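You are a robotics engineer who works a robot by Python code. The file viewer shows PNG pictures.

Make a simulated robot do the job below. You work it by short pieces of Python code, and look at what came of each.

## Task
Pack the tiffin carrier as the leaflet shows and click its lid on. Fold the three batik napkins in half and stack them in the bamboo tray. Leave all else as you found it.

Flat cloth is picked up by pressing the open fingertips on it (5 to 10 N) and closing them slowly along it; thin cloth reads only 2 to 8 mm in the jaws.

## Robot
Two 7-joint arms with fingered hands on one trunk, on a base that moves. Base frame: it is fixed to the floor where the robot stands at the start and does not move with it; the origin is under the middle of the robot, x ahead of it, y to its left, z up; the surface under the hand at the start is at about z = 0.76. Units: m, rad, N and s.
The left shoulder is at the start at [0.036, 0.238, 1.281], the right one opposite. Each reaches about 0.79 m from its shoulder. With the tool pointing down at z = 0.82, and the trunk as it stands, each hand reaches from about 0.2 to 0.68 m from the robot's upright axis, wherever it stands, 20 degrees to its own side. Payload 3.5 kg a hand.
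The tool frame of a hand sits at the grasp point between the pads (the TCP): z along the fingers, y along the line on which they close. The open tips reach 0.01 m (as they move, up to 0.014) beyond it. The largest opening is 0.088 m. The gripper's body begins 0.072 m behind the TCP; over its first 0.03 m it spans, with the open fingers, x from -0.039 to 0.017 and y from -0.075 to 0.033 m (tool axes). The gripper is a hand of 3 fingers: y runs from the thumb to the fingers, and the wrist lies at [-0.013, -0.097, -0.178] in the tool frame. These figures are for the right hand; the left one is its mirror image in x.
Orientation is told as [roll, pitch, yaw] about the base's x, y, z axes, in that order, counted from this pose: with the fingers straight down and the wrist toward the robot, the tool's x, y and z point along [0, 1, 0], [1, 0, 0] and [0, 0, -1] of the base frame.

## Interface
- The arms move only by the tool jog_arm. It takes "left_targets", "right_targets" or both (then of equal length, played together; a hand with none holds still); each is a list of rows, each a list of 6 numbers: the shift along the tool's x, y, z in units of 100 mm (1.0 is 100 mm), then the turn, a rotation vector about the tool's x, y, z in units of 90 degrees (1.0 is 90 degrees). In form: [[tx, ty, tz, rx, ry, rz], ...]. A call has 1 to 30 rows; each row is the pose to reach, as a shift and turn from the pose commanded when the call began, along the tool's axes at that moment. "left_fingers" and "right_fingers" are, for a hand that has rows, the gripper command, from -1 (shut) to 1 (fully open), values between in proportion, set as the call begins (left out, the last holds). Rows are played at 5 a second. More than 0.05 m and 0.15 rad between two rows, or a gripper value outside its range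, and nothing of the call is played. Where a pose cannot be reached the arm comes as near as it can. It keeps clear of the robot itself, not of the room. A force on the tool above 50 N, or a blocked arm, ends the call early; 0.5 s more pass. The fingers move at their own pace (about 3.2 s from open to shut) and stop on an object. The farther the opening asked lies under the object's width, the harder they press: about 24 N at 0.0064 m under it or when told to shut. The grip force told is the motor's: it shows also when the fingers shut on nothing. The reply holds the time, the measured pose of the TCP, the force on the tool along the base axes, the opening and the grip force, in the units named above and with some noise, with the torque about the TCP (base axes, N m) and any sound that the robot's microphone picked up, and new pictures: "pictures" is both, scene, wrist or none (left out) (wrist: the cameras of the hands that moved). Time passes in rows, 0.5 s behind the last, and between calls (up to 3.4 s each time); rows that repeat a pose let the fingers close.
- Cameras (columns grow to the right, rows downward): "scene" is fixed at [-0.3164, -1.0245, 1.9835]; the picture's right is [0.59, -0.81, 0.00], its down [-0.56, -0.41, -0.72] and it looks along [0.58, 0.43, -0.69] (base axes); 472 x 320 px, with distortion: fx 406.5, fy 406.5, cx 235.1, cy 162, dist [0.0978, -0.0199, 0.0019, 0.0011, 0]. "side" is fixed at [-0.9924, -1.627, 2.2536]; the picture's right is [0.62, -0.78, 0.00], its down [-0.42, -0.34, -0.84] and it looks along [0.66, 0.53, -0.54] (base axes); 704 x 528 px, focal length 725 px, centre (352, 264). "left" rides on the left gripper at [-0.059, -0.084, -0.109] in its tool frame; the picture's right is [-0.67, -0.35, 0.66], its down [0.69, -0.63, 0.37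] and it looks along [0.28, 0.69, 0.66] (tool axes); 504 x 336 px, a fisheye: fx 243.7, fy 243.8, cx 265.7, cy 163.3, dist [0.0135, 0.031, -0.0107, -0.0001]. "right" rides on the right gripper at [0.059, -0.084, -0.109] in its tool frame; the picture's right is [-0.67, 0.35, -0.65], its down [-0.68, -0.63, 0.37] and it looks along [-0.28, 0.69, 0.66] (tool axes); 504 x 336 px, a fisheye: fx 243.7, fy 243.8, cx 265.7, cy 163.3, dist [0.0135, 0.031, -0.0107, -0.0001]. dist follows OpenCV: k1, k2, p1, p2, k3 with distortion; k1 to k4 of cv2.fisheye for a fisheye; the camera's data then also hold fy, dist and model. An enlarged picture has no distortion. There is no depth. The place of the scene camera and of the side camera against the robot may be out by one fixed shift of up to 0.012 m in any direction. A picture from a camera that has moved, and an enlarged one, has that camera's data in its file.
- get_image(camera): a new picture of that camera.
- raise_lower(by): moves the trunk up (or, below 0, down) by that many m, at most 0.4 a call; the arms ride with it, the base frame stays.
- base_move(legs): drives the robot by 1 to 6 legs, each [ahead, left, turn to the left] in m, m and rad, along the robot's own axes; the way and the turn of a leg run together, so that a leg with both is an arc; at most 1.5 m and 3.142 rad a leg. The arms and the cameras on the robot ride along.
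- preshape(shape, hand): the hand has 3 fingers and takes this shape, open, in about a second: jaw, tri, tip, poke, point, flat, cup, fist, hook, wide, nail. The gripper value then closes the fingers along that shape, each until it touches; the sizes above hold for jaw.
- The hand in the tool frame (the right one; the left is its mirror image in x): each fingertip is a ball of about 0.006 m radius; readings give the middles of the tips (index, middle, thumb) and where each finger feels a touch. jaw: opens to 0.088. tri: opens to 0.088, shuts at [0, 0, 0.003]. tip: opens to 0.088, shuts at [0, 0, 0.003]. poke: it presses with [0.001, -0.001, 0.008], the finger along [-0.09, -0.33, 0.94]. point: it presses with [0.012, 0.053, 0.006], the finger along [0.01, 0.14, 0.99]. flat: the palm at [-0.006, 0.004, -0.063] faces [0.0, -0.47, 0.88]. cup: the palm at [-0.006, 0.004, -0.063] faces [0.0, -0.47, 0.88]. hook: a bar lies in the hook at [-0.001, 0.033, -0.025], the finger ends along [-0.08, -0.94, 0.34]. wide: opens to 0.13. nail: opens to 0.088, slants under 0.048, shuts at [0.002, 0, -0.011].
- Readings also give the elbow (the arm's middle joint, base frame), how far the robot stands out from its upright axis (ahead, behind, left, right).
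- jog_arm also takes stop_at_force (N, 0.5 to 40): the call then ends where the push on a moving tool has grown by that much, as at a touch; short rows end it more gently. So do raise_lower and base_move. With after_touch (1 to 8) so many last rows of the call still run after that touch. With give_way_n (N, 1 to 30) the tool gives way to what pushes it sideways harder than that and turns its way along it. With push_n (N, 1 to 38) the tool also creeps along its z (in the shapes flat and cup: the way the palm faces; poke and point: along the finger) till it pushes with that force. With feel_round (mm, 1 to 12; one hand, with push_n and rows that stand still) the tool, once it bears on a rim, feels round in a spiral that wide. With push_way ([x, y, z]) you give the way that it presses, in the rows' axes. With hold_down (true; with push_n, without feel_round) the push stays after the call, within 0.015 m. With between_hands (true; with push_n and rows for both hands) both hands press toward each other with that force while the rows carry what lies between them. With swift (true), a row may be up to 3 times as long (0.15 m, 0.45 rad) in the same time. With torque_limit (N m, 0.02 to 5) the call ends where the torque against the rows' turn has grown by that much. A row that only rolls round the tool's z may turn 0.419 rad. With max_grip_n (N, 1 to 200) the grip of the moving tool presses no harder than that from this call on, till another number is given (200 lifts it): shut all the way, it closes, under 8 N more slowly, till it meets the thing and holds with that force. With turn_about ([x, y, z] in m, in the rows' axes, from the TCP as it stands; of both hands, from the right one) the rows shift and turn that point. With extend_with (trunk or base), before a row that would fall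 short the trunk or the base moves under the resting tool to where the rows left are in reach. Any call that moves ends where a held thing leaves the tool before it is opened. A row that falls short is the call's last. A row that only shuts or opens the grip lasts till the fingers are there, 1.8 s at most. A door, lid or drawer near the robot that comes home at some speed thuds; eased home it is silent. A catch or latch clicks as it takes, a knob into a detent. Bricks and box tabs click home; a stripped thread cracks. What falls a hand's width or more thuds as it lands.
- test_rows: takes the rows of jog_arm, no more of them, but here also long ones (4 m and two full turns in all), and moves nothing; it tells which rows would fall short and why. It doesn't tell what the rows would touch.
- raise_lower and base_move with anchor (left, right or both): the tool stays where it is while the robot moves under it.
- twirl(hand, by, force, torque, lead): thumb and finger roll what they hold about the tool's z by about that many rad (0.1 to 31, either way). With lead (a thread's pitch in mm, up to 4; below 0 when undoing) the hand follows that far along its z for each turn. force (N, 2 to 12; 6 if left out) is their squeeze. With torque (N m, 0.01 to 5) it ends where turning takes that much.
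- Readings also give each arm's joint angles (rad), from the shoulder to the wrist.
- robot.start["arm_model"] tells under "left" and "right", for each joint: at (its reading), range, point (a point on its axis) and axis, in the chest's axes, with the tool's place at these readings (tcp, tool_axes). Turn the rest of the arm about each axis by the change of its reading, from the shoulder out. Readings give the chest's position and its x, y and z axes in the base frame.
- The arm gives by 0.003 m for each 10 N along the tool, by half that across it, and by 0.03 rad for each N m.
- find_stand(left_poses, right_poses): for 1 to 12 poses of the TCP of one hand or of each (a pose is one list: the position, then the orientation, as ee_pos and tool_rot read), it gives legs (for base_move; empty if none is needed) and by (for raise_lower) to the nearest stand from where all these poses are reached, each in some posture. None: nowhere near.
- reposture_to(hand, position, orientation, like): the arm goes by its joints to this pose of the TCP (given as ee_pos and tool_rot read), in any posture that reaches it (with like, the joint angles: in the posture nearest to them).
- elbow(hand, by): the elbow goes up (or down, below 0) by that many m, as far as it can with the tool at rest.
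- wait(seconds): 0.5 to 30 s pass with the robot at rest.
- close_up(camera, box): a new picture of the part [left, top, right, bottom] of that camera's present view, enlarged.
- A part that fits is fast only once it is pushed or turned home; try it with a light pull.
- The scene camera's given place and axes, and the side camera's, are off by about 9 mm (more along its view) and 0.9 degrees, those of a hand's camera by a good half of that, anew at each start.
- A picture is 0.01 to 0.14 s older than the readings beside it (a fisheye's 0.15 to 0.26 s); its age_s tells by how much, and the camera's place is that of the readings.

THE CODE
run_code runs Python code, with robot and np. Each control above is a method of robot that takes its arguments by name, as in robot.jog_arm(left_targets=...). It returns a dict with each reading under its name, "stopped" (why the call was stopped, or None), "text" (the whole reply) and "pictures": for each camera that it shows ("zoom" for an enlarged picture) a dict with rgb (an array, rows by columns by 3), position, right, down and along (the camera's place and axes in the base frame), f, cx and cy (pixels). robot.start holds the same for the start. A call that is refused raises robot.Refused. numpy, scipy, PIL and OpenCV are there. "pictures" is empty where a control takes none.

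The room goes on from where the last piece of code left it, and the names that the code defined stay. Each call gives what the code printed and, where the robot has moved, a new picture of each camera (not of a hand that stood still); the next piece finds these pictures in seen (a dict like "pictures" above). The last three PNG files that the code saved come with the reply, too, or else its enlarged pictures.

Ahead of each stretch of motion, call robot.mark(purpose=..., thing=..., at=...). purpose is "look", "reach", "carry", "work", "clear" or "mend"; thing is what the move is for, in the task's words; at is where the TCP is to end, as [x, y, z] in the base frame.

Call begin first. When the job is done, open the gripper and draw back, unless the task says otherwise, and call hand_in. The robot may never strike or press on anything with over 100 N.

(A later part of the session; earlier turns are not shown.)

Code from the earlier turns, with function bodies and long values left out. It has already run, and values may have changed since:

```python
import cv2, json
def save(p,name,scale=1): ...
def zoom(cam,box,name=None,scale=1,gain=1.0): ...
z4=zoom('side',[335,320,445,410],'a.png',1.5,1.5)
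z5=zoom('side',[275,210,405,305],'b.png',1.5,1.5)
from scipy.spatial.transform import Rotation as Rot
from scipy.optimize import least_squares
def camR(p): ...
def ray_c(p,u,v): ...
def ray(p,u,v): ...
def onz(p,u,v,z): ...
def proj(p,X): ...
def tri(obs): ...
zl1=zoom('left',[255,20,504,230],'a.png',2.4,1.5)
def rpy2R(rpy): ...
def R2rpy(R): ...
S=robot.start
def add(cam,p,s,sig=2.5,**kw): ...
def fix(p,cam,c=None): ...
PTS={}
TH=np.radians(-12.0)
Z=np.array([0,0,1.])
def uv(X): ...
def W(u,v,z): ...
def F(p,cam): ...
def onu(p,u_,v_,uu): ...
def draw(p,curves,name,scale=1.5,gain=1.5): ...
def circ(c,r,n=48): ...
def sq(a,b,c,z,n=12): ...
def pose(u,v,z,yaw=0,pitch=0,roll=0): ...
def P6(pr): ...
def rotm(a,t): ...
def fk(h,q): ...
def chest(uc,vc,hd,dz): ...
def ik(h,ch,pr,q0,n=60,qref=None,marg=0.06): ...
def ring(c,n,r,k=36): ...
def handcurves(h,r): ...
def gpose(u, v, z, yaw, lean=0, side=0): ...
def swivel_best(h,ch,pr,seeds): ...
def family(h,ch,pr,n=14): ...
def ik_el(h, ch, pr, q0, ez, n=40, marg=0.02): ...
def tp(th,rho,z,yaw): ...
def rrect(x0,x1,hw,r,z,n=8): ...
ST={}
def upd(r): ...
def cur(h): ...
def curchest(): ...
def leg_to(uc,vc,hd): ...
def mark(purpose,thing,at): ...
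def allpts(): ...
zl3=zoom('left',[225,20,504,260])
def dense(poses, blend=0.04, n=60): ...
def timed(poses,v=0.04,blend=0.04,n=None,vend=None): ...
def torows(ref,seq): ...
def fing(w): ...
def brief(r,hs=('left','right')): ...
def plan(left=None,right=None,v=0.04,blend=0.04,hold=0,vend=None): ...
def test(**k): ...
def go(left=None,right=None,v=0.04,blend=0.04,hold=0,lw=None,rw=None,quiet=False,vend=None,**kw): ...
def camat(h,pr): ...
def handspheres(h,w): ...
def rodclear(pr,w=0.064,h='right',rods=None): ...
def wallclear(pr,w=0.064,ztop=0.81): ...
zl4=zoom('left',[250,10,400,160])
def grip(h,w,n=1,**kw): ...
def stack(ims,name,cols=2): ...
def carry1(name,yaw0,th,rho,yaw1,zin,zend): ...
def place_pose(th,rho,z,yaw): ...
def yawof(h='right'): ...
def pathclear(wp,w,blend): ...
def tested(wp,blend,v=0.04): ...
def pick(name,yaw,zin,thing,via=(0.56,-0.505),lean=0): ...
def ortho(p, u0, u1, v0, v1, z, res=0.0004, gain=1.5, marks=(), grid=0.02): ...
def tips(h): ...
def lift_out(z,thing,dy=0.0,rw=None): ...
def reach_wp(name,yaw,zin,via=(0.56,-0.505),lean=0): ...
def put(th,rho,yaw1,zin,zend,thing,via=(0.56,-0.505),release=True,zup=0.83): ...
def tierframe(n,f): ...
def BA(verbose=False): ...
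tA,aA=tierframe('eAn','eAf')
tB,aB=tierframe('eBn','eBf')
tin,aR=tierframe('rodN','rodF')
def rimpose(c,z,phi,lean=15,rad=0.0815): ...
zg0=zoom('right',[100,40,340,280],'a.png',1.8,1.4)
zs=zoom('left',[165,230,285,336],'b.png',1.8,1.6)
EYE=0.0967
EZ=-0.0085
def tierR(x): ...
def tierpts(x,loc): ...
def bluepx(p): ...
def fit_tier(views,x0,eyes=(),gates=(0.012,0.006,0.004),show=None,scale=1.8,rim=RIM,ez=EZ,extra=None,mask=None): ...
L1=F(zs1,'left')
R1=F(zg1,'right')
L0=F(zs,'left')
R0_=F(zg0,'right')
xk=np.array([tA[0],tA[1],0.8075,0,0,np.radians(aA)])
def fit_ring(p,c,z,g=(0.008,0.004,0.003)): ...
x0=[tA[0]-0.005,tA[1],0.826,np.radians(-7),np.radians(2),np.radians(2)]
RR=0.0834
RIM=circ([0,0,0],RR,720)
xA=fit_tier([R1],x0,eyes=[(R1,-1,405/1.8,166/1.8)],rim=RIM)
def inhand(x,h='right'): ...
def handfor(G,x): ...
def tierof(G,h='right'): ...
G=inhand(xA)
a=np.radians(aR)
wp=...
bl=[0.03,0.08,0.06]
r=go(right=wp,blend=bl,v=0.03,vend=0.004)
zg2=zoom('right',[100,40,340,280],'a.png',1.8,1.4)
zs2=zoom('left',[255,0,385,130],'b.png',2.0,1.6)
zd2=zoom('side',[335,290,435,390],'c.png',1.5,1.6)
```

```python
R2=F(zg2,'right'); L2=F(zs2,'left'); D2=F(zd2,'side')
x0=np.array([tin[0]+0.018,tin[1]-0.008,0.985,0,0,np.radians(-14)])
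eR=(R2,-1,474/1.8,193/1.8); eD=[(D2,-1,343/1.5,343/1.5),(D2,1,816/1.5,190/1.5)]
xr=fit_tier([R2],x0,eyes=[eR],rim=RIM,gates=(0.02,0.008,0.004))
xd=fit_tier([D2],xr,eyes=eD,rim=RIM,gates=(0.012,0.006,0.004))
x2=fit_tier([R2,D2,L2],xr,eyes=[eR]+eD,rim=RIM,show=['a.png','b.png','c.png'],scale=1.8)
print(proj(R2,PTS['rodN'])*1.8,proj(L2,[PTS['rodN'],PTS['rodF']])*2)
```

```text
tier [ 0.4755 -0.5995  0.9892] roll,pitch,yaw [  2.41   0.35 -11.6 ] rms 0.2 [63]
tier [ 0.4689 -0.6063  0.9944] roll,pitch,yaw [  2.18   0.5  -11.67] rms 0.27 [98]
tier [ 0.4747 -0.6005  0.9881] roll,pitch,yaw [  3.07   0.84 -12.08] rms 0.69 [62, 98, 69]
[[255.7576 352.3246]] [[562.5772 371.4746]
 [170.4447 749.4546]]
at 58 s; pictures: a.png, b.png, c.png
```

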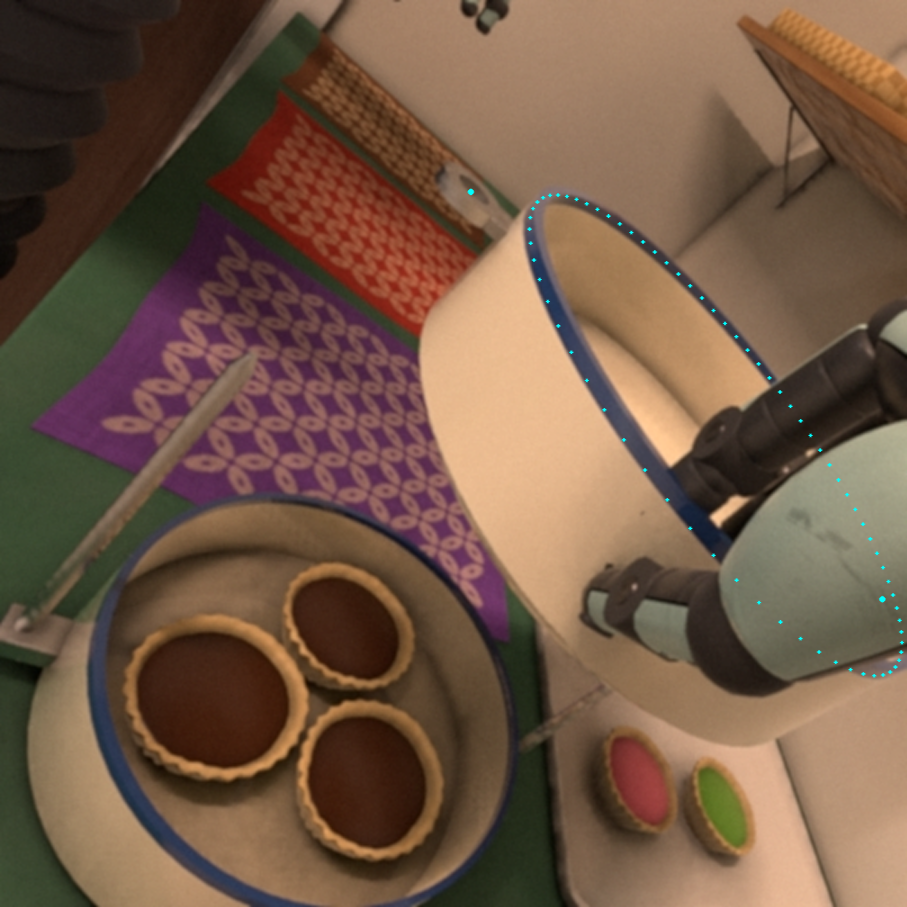

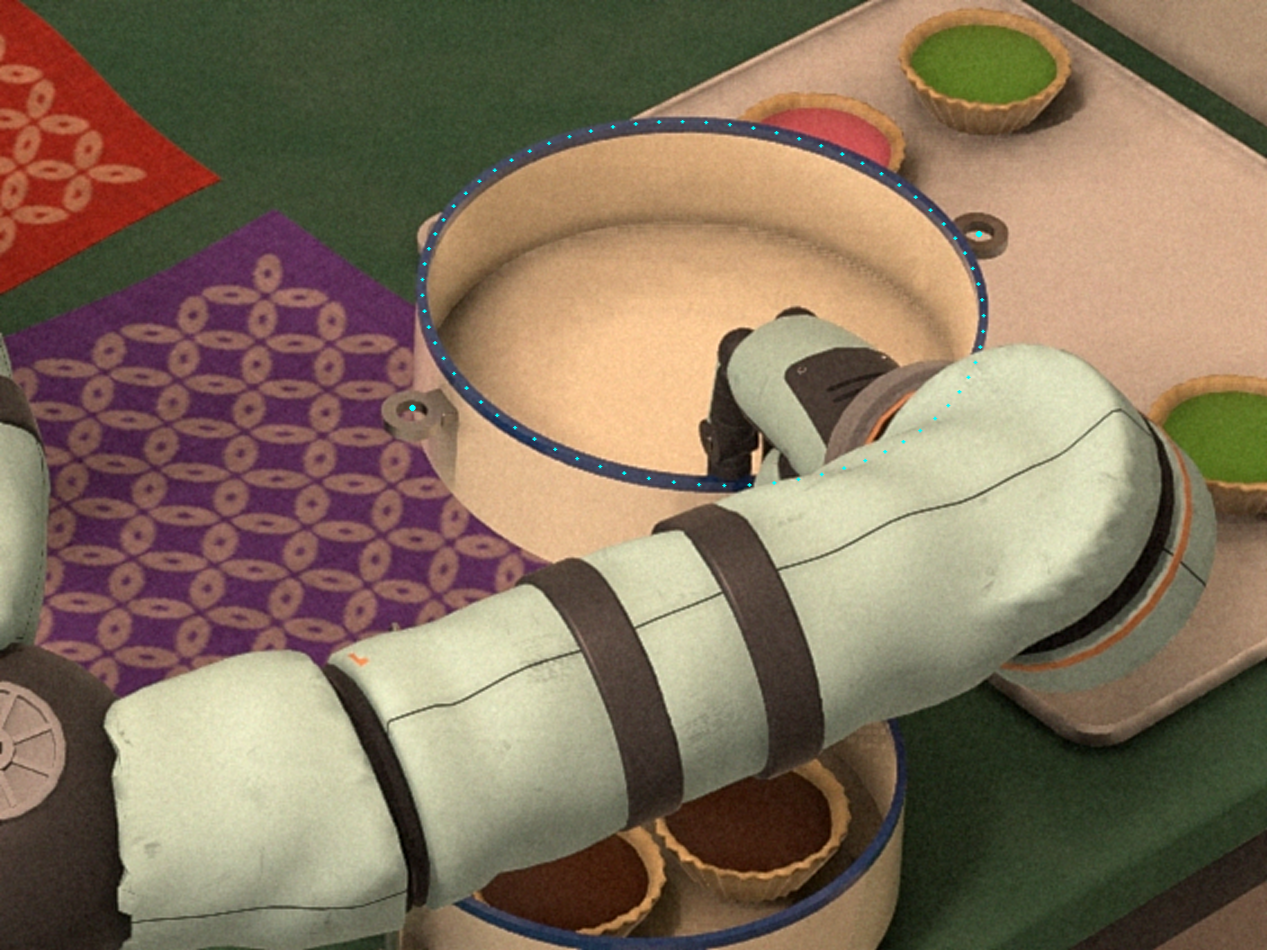

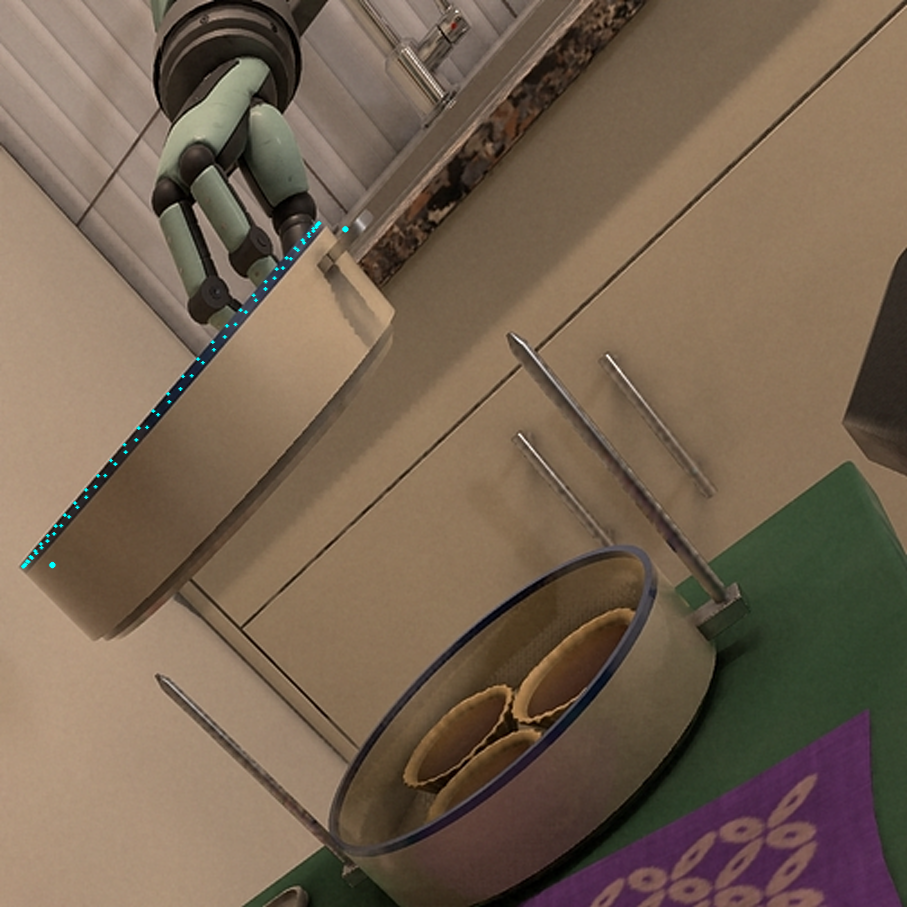

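```python
x2m=np.array([0.4748,-0.6005,0.9885,np.radians(2.4),np.radians(0.4),np.radians(-11.7)])
G=inhand(x2m)
for z in (0.975,0.93,0.855):
    w=handfor(G,[tin[0],tin[1],z,0,0,np.radians(aR)])
    print(z,uv(w[0])); test(right=[handfor(G,[tin[0],tin[1],0.975,0,0,np.radians(aR)]),w] if z<0.97 else [w],v=0.015)
    for ez in (1.0,1.07,1.14,1.2):
        ok,mg,q,P=ik_el('right',curchest(),w,ST['right_joint angles'],ez); print('   ',ez,ok,q.round(2),P[3].round(2))
```

```text
0.975 [ 0.4355 -0.6697  0.9552]
6 rows; every row is in reach
right fingertips at the last pose, as now bent (base frame): [[0.284, -0.739, 0.954], [0.298, -0.745, 0.954], [0.283, -0.749, 0.952]]
    1.0 False [-0.63  0.63  1.16  1.74  2.84 -2.4  -0.48] [ 0.17 -0.71  1.02]
    1.07 False [-0.83  0.73  1.03  1.74  2.84 -2.07 -0.81] [ 0.15 -0.73  1.07]
    1.14 False [-1.01  0.85  0.93  1.73  2.84 -1.83 -1.08] [ 0.15 -0.75  1.13]
    1.2 False [-1.09  0.91  0.89  1.72  2.84 -1.75 -1.18] [ 0.15 -0.76  1.15]
0.93 [ 0.4355 -0.6697  0.9102]
8 rows; every row is in reach
right fingertips at the last pose, as now bent (base frame): [[0.284, -0.739, 0.909], [0.298, -0.745, 0.909], [0.283, -0.749, 0.907]]
    1.0 True [-0.59  0.58  1.08  1.69  2.84 -2.39 -0.6 ] [ 0.17 -0.7   1.  ]
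    1.07 True [-0.84  0.74  0.89  1.68  2.8  -1.95 -1.01] [ 0.15 -0.73  1.07]
    1.14 False [-1.01  0.89  0.76  1.67  2.84 -1.71 -1.27] [ 0.16 -0.75  1.13]
    1.2 False [-1.07  0.95  0.73  1.66  2.84 -1.64 -1.36] [ 0.16 -0.76  1.15]
0.855 [ 0.4355 -0.6697  0.8352]
13 rows; every row is in reach
right fingertips at the last pose, as now bent (base frame): [[0.284, -0.739, 0.834], [0.298, -0.746, 0.834], [0.283, -0.749, 0.832]]
    1.0 True [-0.61  0.58  0.88  1.53  2.64 -2.15 -0.98] [ 0.17 -0.7   1.  ]
    1.07 True [-0.82  0.8   0.63  1.52  2.75 -1.74 -1.34] [ 0.17 -0.74  1.07]
    1.14 False [-0.92  0.96  0.49  1.51  2.84 -1.56 -1.54] [ 0.19 -0.75  1.11]
    1.2 False [-0.94  0.99  0.46  1.51  2.84 -1.54 -1.58] [ 0.19 -0.76  1.12]
at 58 s; pictures: scene, side
```

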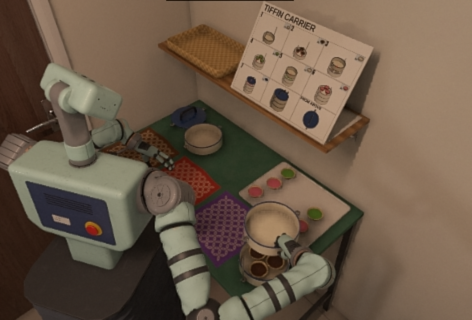

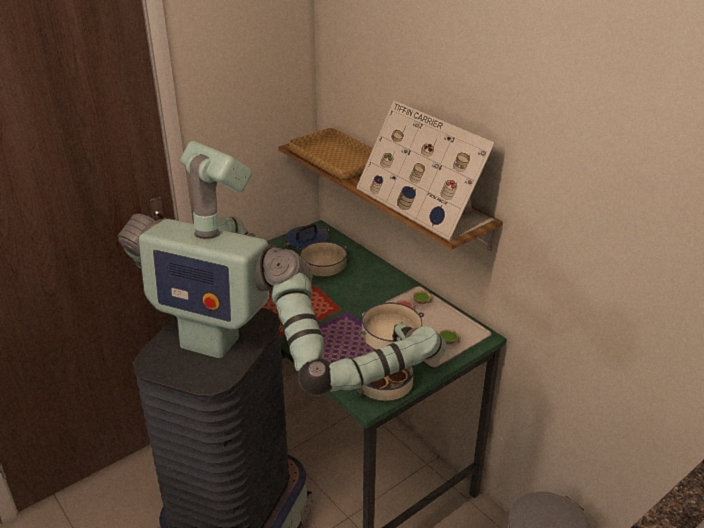

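```python
print(ST['trunk travel left (down, up)'],ST['chest position'])
w=handfor(G,[tin[0],tin[1],0.974,0,0,np.radians(aR)])
r=go(right=[w],v=0.012,vend=0.004)
print(tierof(G),r['right_fingertips'],ST['trunk travel left (down, up)'])
def looks():
    global zg,zl,zd,Rv,Lv,Dv
    zg=zoom('right',[100,40,340,280]); zl=zoom('left',[255,0,385,130]); zd=zoom('side',[335,295,435,395])
    Rv,Lv,Dv=F(zg,'right'),F(zl,'left'),F(zd,'side')
looks()
xp=tierof(G)
for p,nm in ((Rv,'a.png'),(Lv,'b.png'),(Dv,'c.png')): draw(p,[tierpts(xp,RIM[::15])]+[tierpts(xp,[sg*EYE,0,EZ]) for sg in(-1,1)]+[PTS['rodN'][None],PTS['rodF'][None]],nm,1.8)
```

```text
[-0.259, 0.196] [0.027, -0.2826, 1.1826]
t 59.3 stopped: None
  right [ 0.4355 -0.6698  0.9547] yaw,lean,side [78.  20.2  0.3] F [ 0.8 -0.9 -1.8] T [-0.12  0.08  0.06] open 0.0006 grip 23.7 elbow [ 0.14 -0.73  1.07] q [-0.84  0.7   1.05  1.77  2.85 -2.03 -0.8 ]
  > right_touch: [[0.0054, 0.0003, 0.002], [-0.0062, 0.0018, 0.0004], [0.0015, -0.0024, 0.0033]]
  > right joints allow a turn about the tool's z of: [2.967, 0.0]
[ 0.4644 -0.5919  0.9743 -0.0033 -0.0023 -0.0429] [[0.0051, 0.0034, 0.0031], [-0.0059, 0.0042, 0.0027], [0.0009, -0.0061, 0.0007]] [-0.259, 0.196]
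at 59 s; pictures: scene, right, side, a.png, b.png, c.png
```

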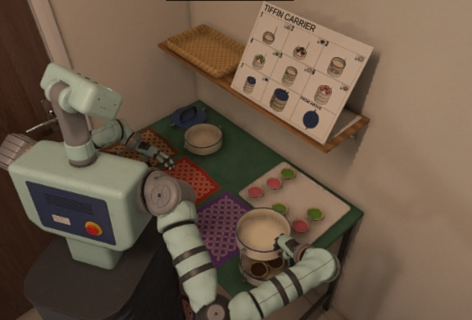

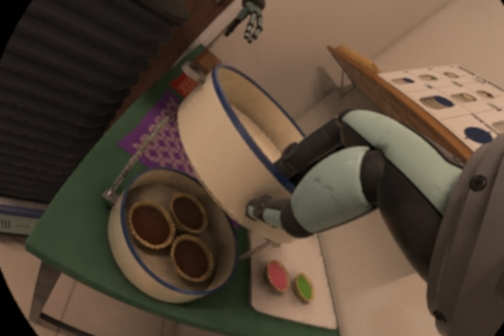

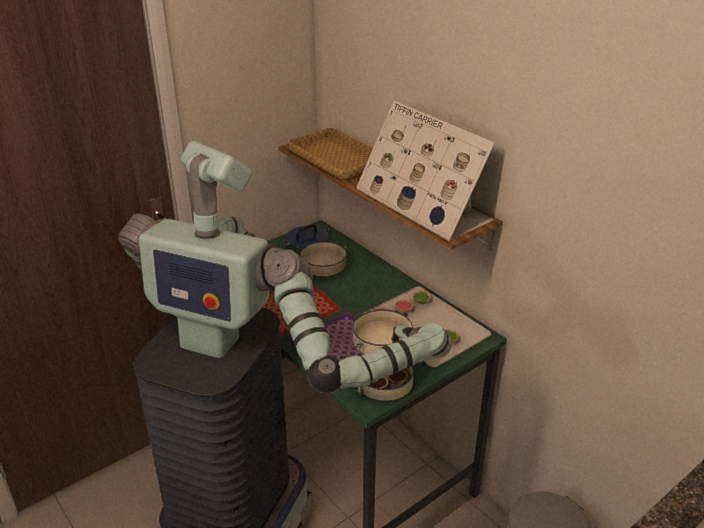

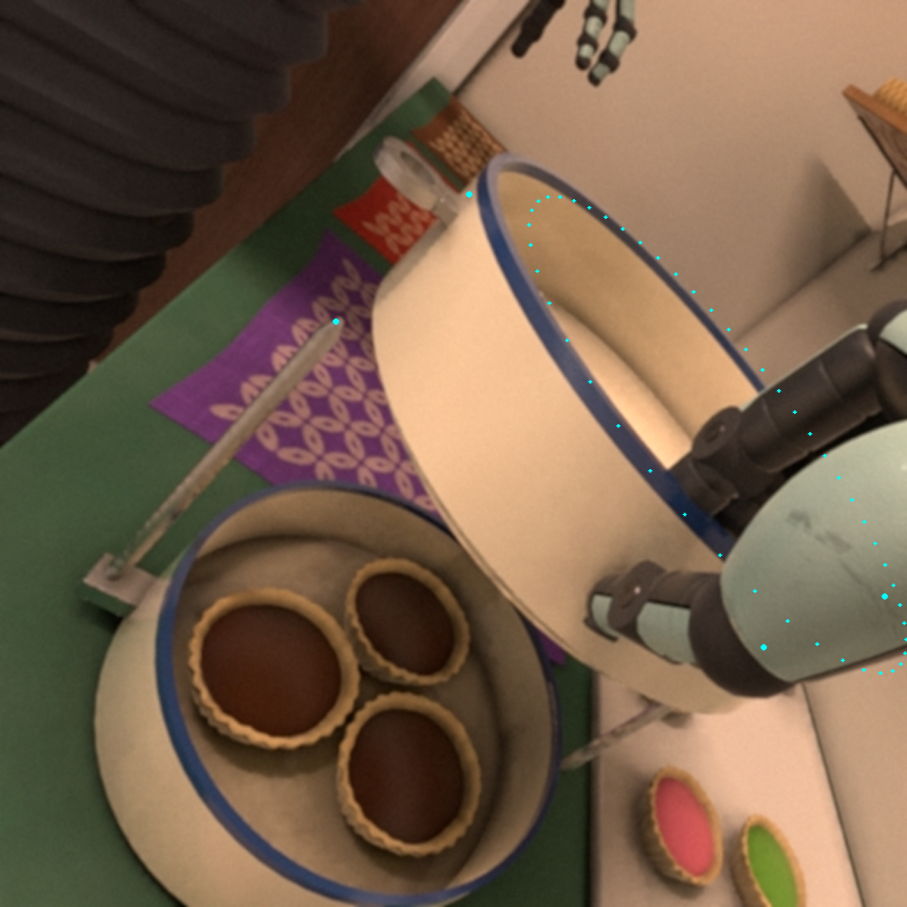

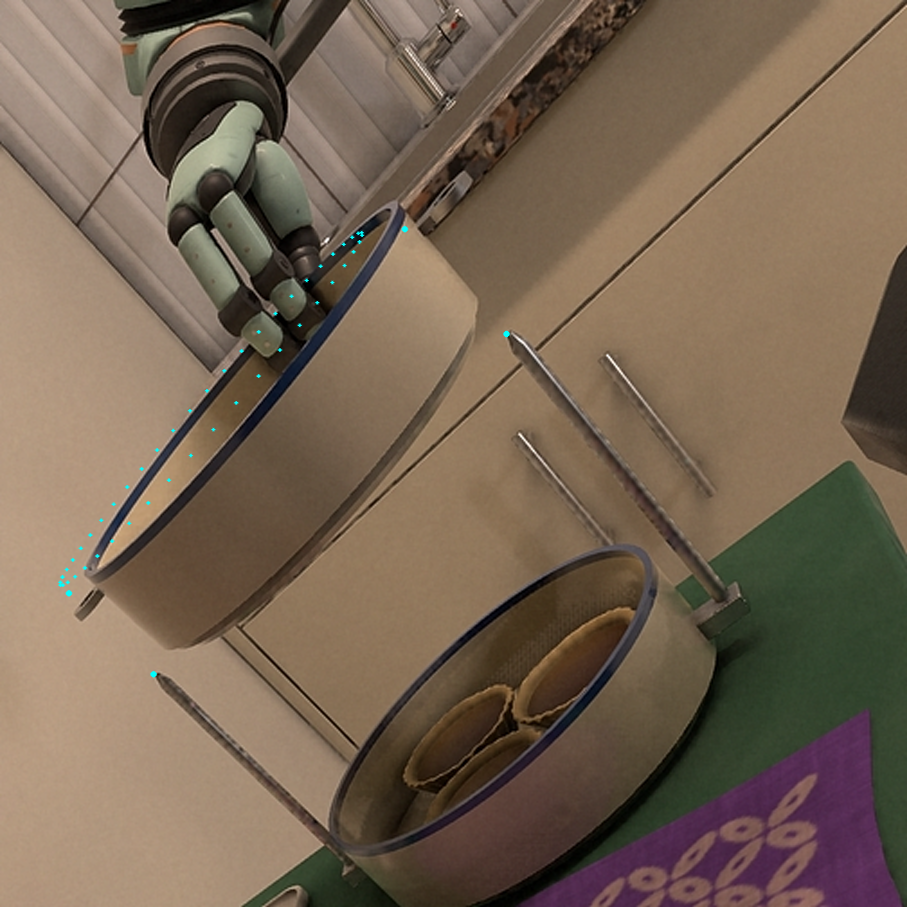

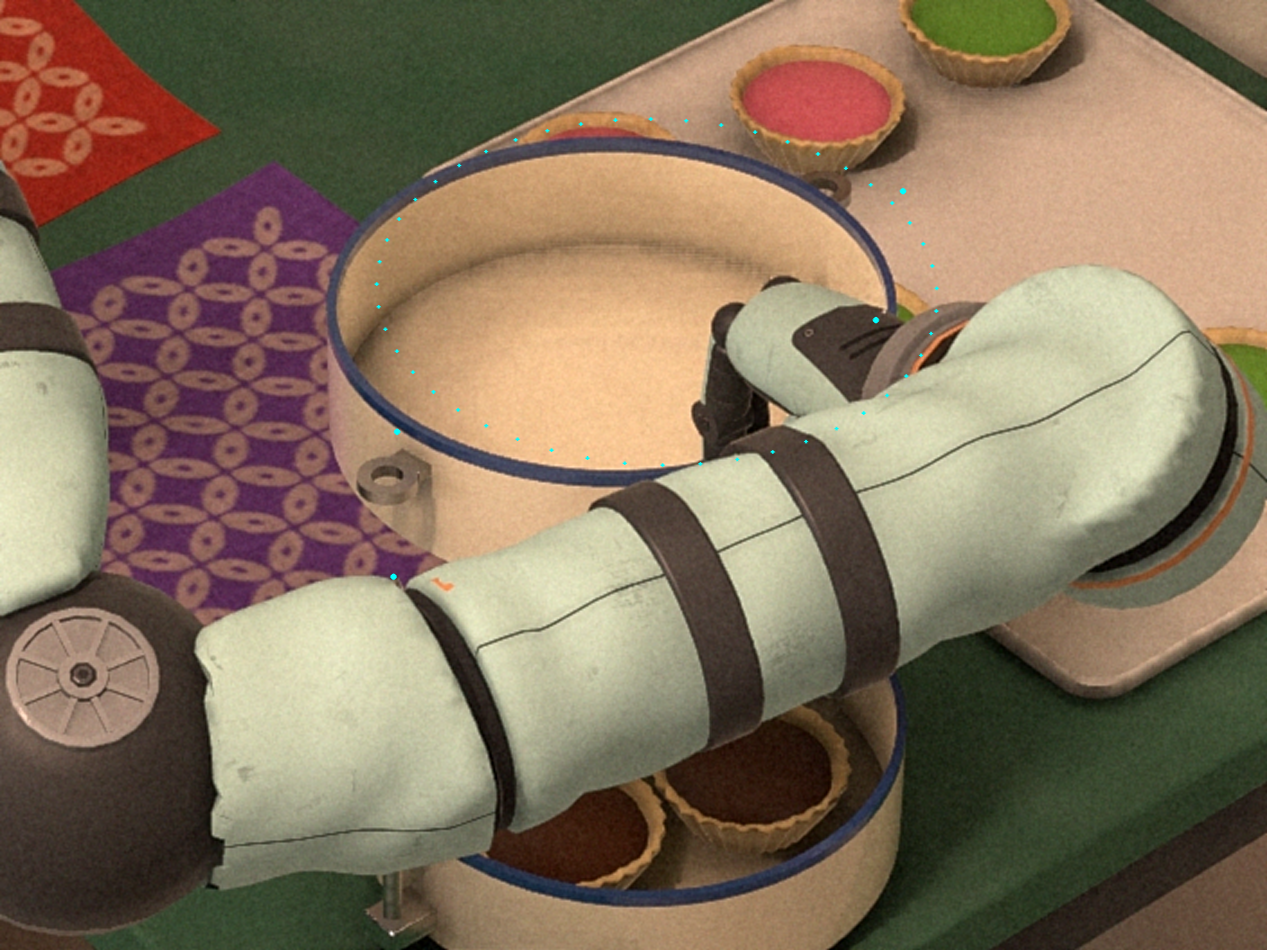

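```python
print(ST['time'],ST['right_fingertips'])
ims=[]
for k in range(3):
    r=upd(robot.wait(seconds=0.5)); print(r['time'],r['right_fingertips'],r['right_opening'],r['right_grasp_force'],r.get('right_touch'))
    ims.append(zoom('right',[150,40,340,230])['rgb'])
stack([zg['rgb']]+ims,'a.png')
```

```text
59.3 [[0.0051, 0.0034, 0.0031], [-0.0059, 0.0042, 0.0027], [0.0009, -0.0061, 0.0007]]
59.8 [[0.0051, 0.0034, 0.0031], [-0.0059, 0.0042, 0.0027], [0.0009, -0.0061, 0.0007]] 0.0006 23.5 [[0.0052, -0.0005, 0.0018], [-0.0072, 0.0005, 0.0015], [0.0008, -0.0032, 0.0032]]
60.3 [[0.0051, 0.0034, 0.0031], [-0.0093, 0.0048, 0.0016], [0.0009, -0.0061, 0.0007]] 0.0001 24.3 [[0.0057, 0.0, 0.0016], [-0.0093, 0.0006, 0.0007], [0.0013, -0.003, 0.0031]]
60.8 [[0.0051, 0.0034, 0.0031], [-0.0098, 0.0041, 0.0019], [0.0003, -0.0064, 0.0002]] 0.0 24.3 [[0.0057, 0.0003, 0.0017], [-0.011, 0.0008, 0.0013], [0.0005, -0.0027, 0.0035]]
at 61 s; pictures: scene, side, a.png
```

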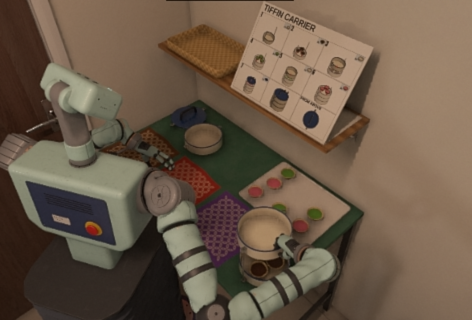

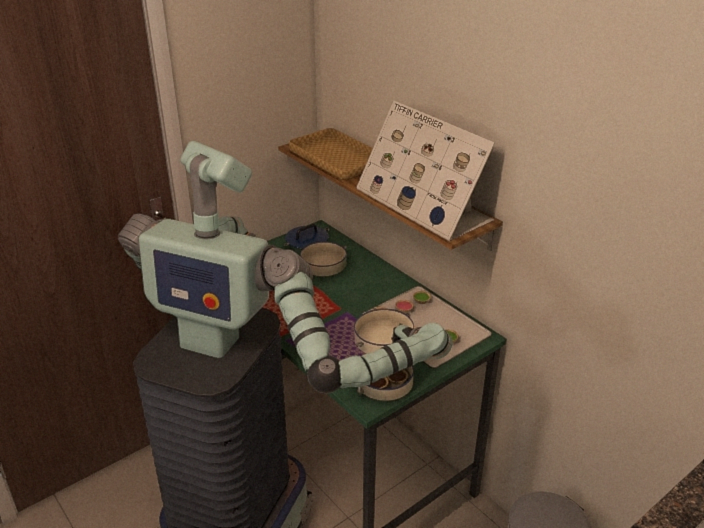

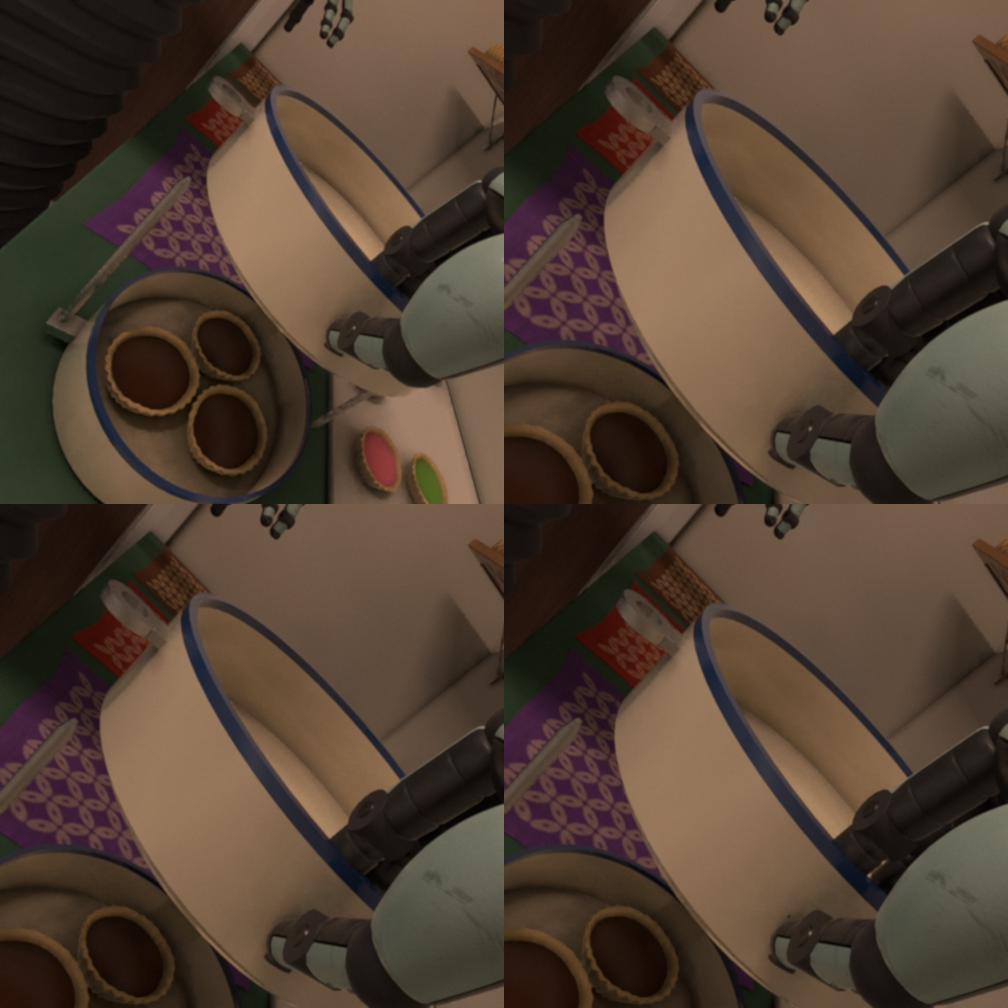

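```python
def track(x0,show=None):
    global zg,Rv
    zg=zoom('right',[130,40,360,270]); Rv=F(zg,'right')
    g=cur('right')[0]
    def extra(x): return (tierR(x).T@(g-W(*x[:3]))-GLOC)/[0.002,0.002,0.004]
    return fit_tier([Rv],x0,rim=RIM,gates=(0.015,0.007,0.004),extra=extra,show=show)
GLOC=-G[1].T@G[0]; print(GLOC)
x=np.array([0.453,-0.59,0.97,-0.05,0,0.08])
x=track(x,['a.png'])
for k in range(6):
    r=upd(robot.wait(seconds=0.5)); print(r['time'],r['right_fingertips'],r['right_opening'],r['right_grasp_force'])
    x=track(x,['b.png'])
```

```text
[-0.0256 -0.079  -0.0198]
tier [ 0.4552 -0.5884  0.9733] roll,pitch,yaw [-2.03 -0.56  4.1 ] rms 0.08 [65]
61.3 [[0.0051, 0.0034, 0.0031], [-0.0098, 0.0041, 0.0019], [0.0003, -0.0064, 0.0002]] 0.0 23.9
tier [ 0.4551 -0.5884  0.9733] roll,pitch,yaw [-2.06 -0.54  4.2 ] rms 0.08 [65]
61.8 [[0.0051, 0.0034, 0.0031], [-0.0098, 0.0041, 0.0019], [0.0003, -0.0064, 0.0002]] 0.0 23.8
tier [ 0.455  -0.5885  0.9733] roll,pitch,yaw [-2.04 -0.54  4.24] rms 0.09 [65]
62.3 [[0.0051, 0.0034, 0.0031], [-0.0098, 0.0041, 0.0019], [0.0003, -0.0064, 0.0002]] 0.0 23.9
tier [ 0.4549 -0.5885  0.9733] roll,pitch,yaw [-2.04 -0.5   4.29] rms 0.09 [65]
62.8 [[0.0051, 0.0034, 0.0031], [-0.0098, 0.0041, 0.0019], [0.0003, -0.0064, 0.0002]] 0.0 23.7
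tier [ 0.455  -0.5885  0.9733] roll,pitch,yaw [-2.05 -0.54  4.25] rms 0.09 [65]
63.3 [[0.0051, 0.0034, 0.0031], [-0.0098, 0.0041, 0.0019], [0.0003, -0.0064, 0.0002]] 0.0 24.4
tier [ 0.455  -0.5885  0.9733] roll,pitch,yaw [-2.05 -0.53  4.26] rms 0.09 [66]
63.9 [[0.0051, 0.0034, 0.0031], [-0.0098, 0.0041, 0.0019], [0.0003, -0.0064, 0.0002]] 0.0 24.3
tier [ 0.4551 -0.5884  0.9733] roll,pitch,yaw [-2.05 -0.54  4.21] rms 0.08 [65]
at 64 s; pictures: scene, side, a.png, b.png
```

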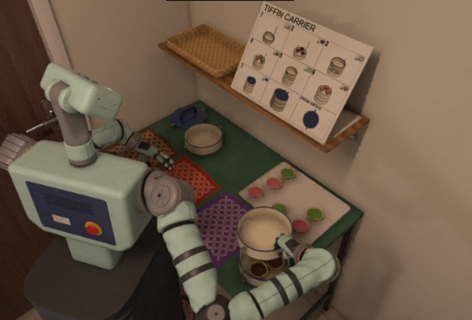

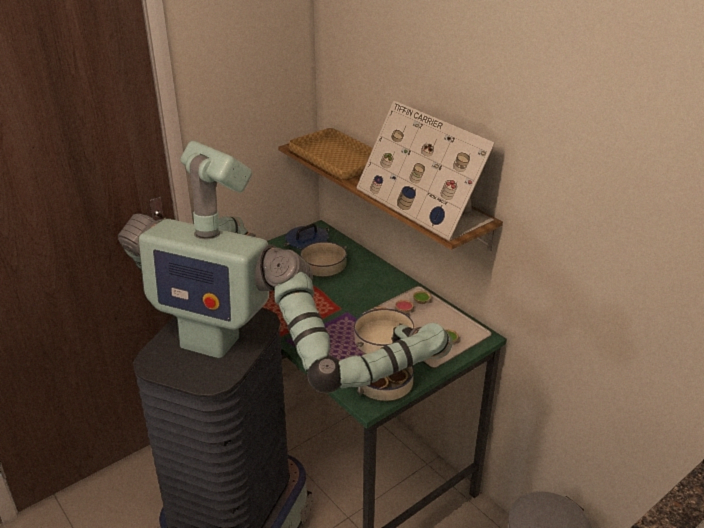

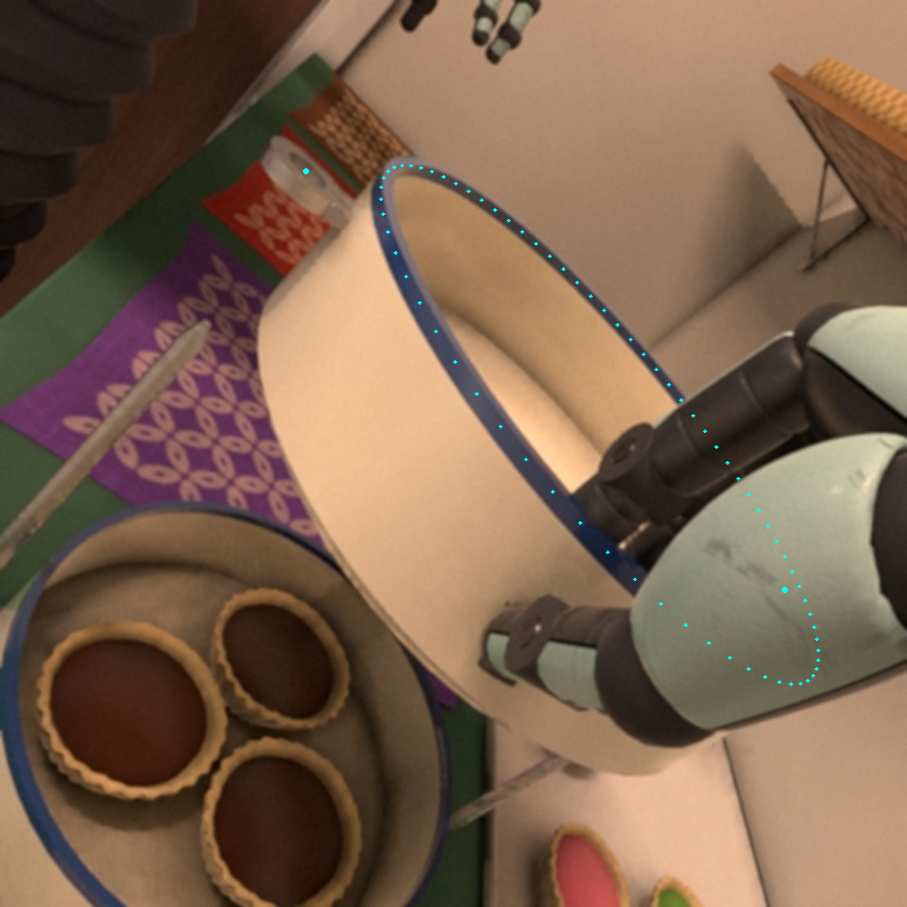

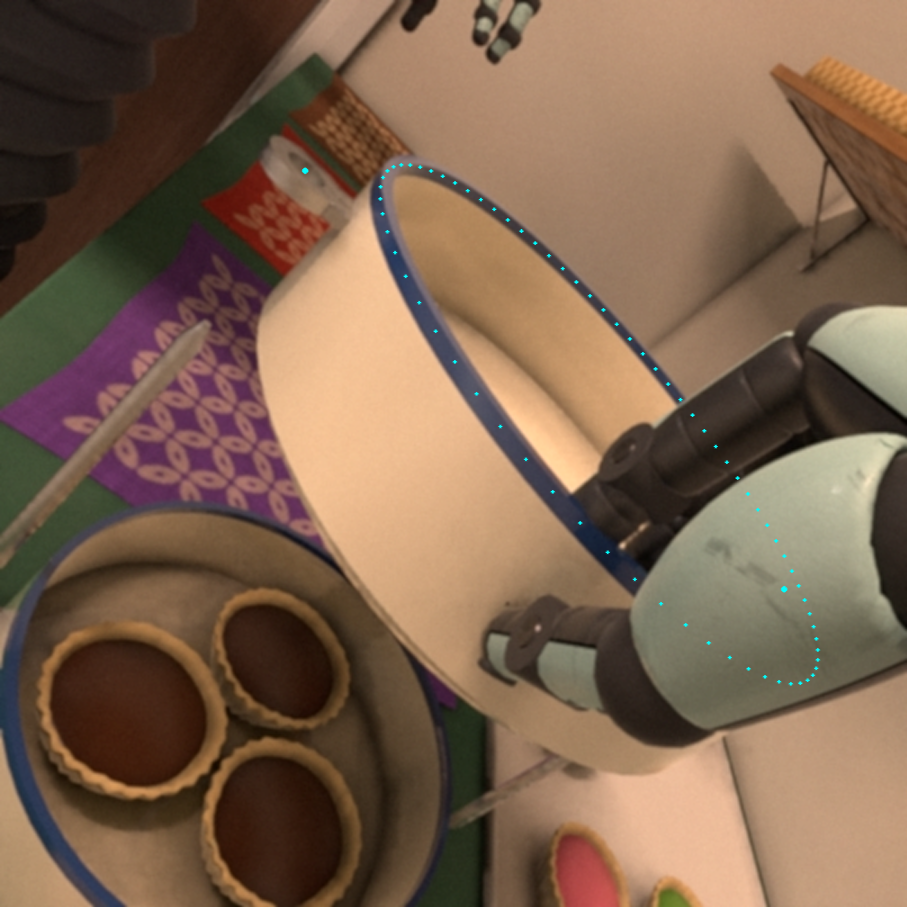

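```python
def zoomat(cam,X,half):
    base={'side':S['pictures']['side'],'scene':S['pictures']['scene']}
    p=fix(base[cam],cam) if cam in base else camat(cam,cur(cam))
    c=proj(p,X).mean(0); H,Wd=S['pictures'][cam]['rgb'].shape[:2]
    c=np.clip(c,[half,half],[Wd-half,H-half])
    return F(zoom(cam,[int(c[0]-half),int(c[1]-half),int(c[0]+half),int(c[1]+half)]),cam)
def eyesheet(x,name='a.png',ez=EZ):
    global EV
    E=[tierpts(x,[sg*EYE,0,ez])[0] for sg in(-1,1)]; Rd=[PTS['rodN'],PTS['rodF']]
    EV=[zoomat('right',[E[0],Rd[0]],45),zoomat('left',[E[0],Rd[0]],25),zoomat('left',[E[1],Rd[1]],25),zoomat('side',[E[0],E[1],Rd[0],Rd[1]],30)]
    ims=[]
    for p in EV:
        im=np.clip(p['rgb']*1.6,0,255).astype(np.uint8).copy()
        for X,col in [(e,(0,255,255)) for e in E]+[(t,(255,255,0)) for t in Rd]:
            q=proj(p,X)[0]-0.5
            if np.abs(q).max()<2000: cv2.circle(im,(int(q[0]*16),int(q[1]*16)),24,col,-1,cv2.LINE_AA,4)
        o=np.zeros((528,704,3),np.uint8); o[:im.shape[0],:im.shape[1]]=im; ims.append(o)
    stack(ims,name)
    print([ (np.round(proj(p,E),0).tolist(),np.round(proj(p,Rd),0).tolist()) for p in EV])
looks()
x3=fit_tier([Rv,Lv,Dv],x,rim=RIM,extra=lambda y:[(y[5]-x[5])/0.002])
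eyesheet(x3)
```

```text
tier [ 0.4555 -0.5863  0.9708] roll,pitch,yaw [-2.17 -0.24  4.21] rms 0.94 [65, 78, 97]
[([[348.0, 180.0], [988.0, 741.0]], [[210.0, 386.0], [856.0, 877.0]]), ([[187.0, 203.0], [-263.0, 694.0]], [[280.0, 357.0], [-166.0, 787.0]]), ([[725.0, -371.0], [196.0, 206.0]], [[835.0, -190.0], [310.0, 315.0]]), ([[132.0, 341.0], [556.0, 84.0]], [[138.0, 446.0], [585.0, 208.0]])]
at 64 s; pictures: a.png
```

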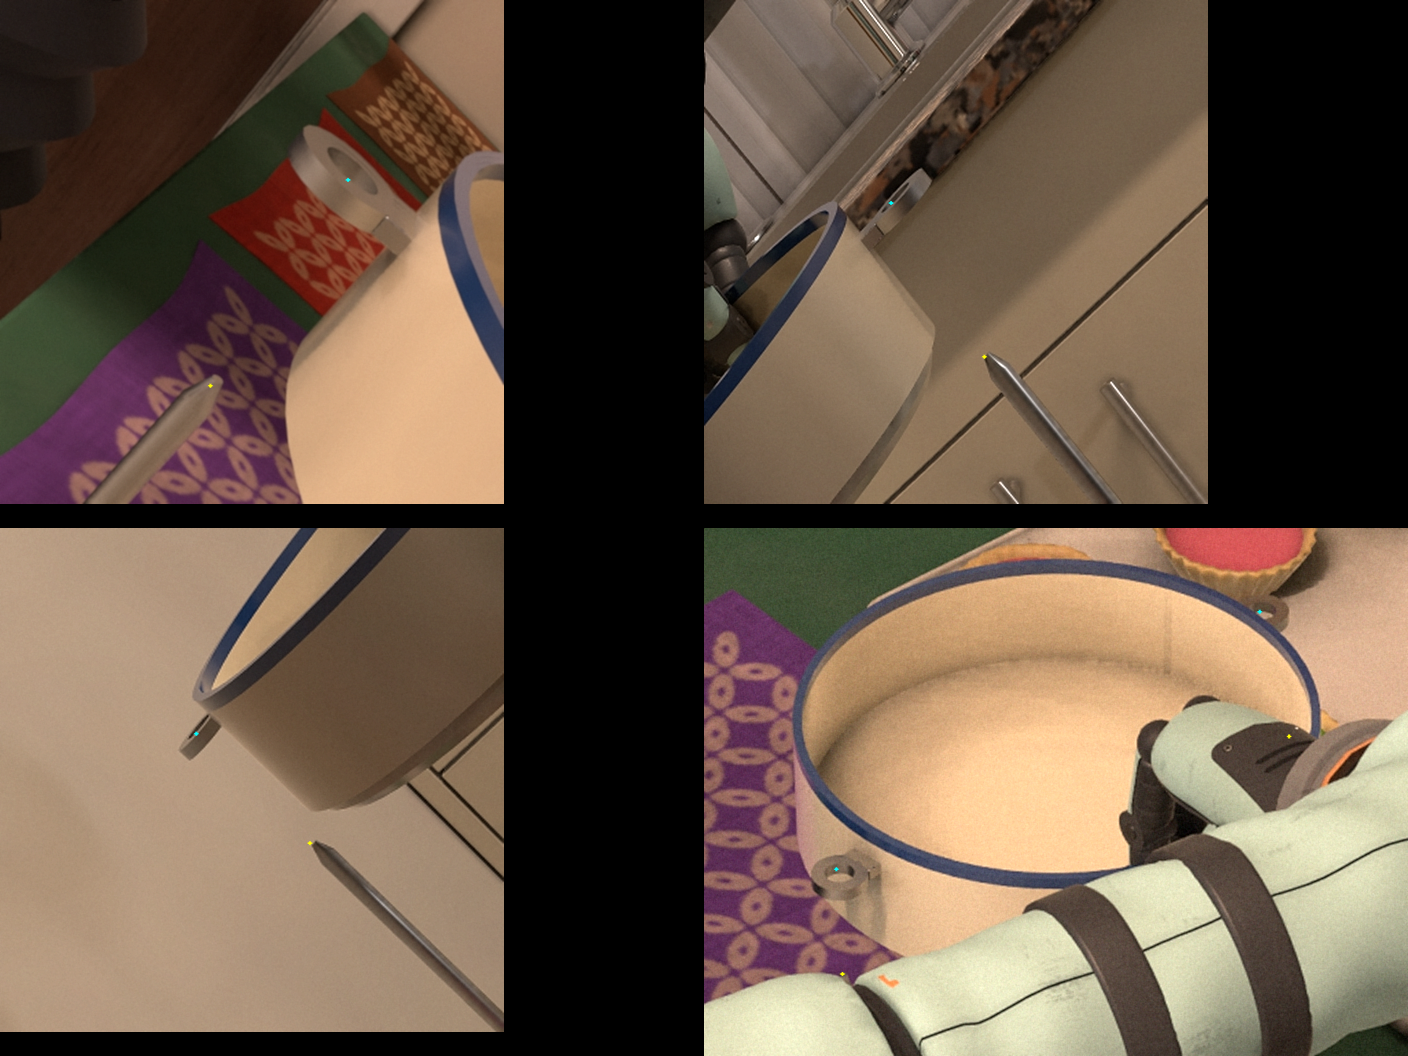

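```python
def shifted(p,X,obs):
    q=dict(p); d=np.array(obs)-proj(p,X)[0]; q['cx']=p['cx']+d[0]; q['cy']=p['cy']+d[1]; return q
s4=F(z4,'side'); SIDE_RES={n:(np.array(o)/1.5-proj(s4,PTS[n])[0])/s4['f'] for n,o in (('rodN',(263,313)),('rodF',(709,77)))}; print({k:v*2.2 for k,v in SIDE_RES.items()})
def eyes3d(rN=None,lN=None,lF=None,dN=None,dF=None):
    # each: (eyelet px, rod tip px) in its tile
    oN=[];oF=[]
    if rN: oN.append((shifted(EV[0],PTS['rodN'],rN[1]),*rN[0]))
    if lN: oN.append((shifted(EV[1],PTS['rodN'],lN[1]),*lN[0]))
    if lF: oF.append((shifted(EV[2],PTS['rodF'],lF[1]),*lF[0]))
    for d,n,o in ((dN,'rodN',oN),(dF,'rodF',oF)):
        if d: o.append((shifted(EV[3],PTS[n],proj(EV[3],PTS[n])[0]+SIDE_RES[n]*EV[3]['f']),*d))
    out=[]
    for o,n in ((oN,'rodN'),(oF,'rodF')):
        X,e=tri(o); print(n,'eyelet minus tip (mm)',(uv(X-PTS[n])*1000).round(1),e); out.append(uv(X))
    c=(out[0]+out[1])/2; d=out[1]-out[0]
    print('span',np.linalg.norm(d),'yaw',np.degrees(np.arctan2(d[1],d[0])),'pitch',np.degrees(-np.arcsin(d[2]/np.linalg.norm(d))))
    return np.array([c[0],c[1],c[2]-EZ,0,-np.arcsin(d[2]/np.linalg.norm(d)),np.arctan2(d[1],d[0])])
xe=eyes3d(rN=((351,170),(217,380)),lN=((192,196),(285,356)),lF=((195,206),(314,316)),dN=(136,346),dF=(563,84))
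xe[3]=x3[3]; print(xe)
```

```text
{'rodN': array([ 0.0004, -0.0004]), 'rodF': array([0.0002, 0.0002])}
rodN eyelet minus tip (mm) [-6.1 -5.6 48.3] [0.0004, 0.0004, 0.0007]
rodF eyelet minus tip (mm) [-4.1  9.5 49.3] [0.0004, 0.0004]
span 0.19603492904455552 yaw 4.46008395210597 pitch -0.26831455141255955
[ 0.4559 -0.5887  0.9715 -0.0378 -0.0047  0.0778]
at 64 s; pictures: none, as the robot has not moved
```

```python
G=inhand(xe); a=np.radians(aR)
r=go(right=[handfor(G,[tin[0],tin[1],0.968,0,0,a]),handfor(G,[tin[0],tin[1],0.9335,0,0,a])],v=0.008,blend=0.005,vend=0.003,stop_at_force=6)
print(tierof(G),r['right_fingertips'])
eyesheet(tierof(G))
```

```text
t 66.3 stopped: None
  right [ 0.4344 -0.6684  0.9138] yaw,lean,side [73.4 22.4  1.5] F [0.9 0.3 0. ] T [-0.51  0.23  0.2 ] open 0.0003 grip 24.5 elbow [ 0.14 -0.71  1.04] q [-0.77  0.62  0.99  1.72  2.77 -2.   -0.85]
  > right_touch: [[0.0051, -0.0001, 0.0011], [-0.0098, 0.0015, 0.001], [0.0005, -0.0034, 0.0032]]
  > right joints allow a turn about the tool's z of: [3.142, -0.175]
[ 0.4607 -0.5896  0.9338  0.0042  0.0032  0.0054] [[0.0051, 0.0034, 0.0031], [-0.0098, 0.0041, 0.0019], [0.0003, -0.0064, 0.0002]]
[([[304.0, 260.0], [940.0, 816.0]], [[261.0, 314.0], [908.0, 844.0]]), ([[221.0, 265.0], [-233.0, 718.0]], [[247.0, 298.0], [-210.0, 738.0]]), ([[756.0, -270.0], [235.0, 250.0]], [[785.0, -233.0], [260.0, 273.0]]), ([[137.0, 374.0], [583.0, 137.0]], [[138.0, 402.0], [585.0, 164.0]])]
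at 66 s; pictures: scene, right, side, a.png
```

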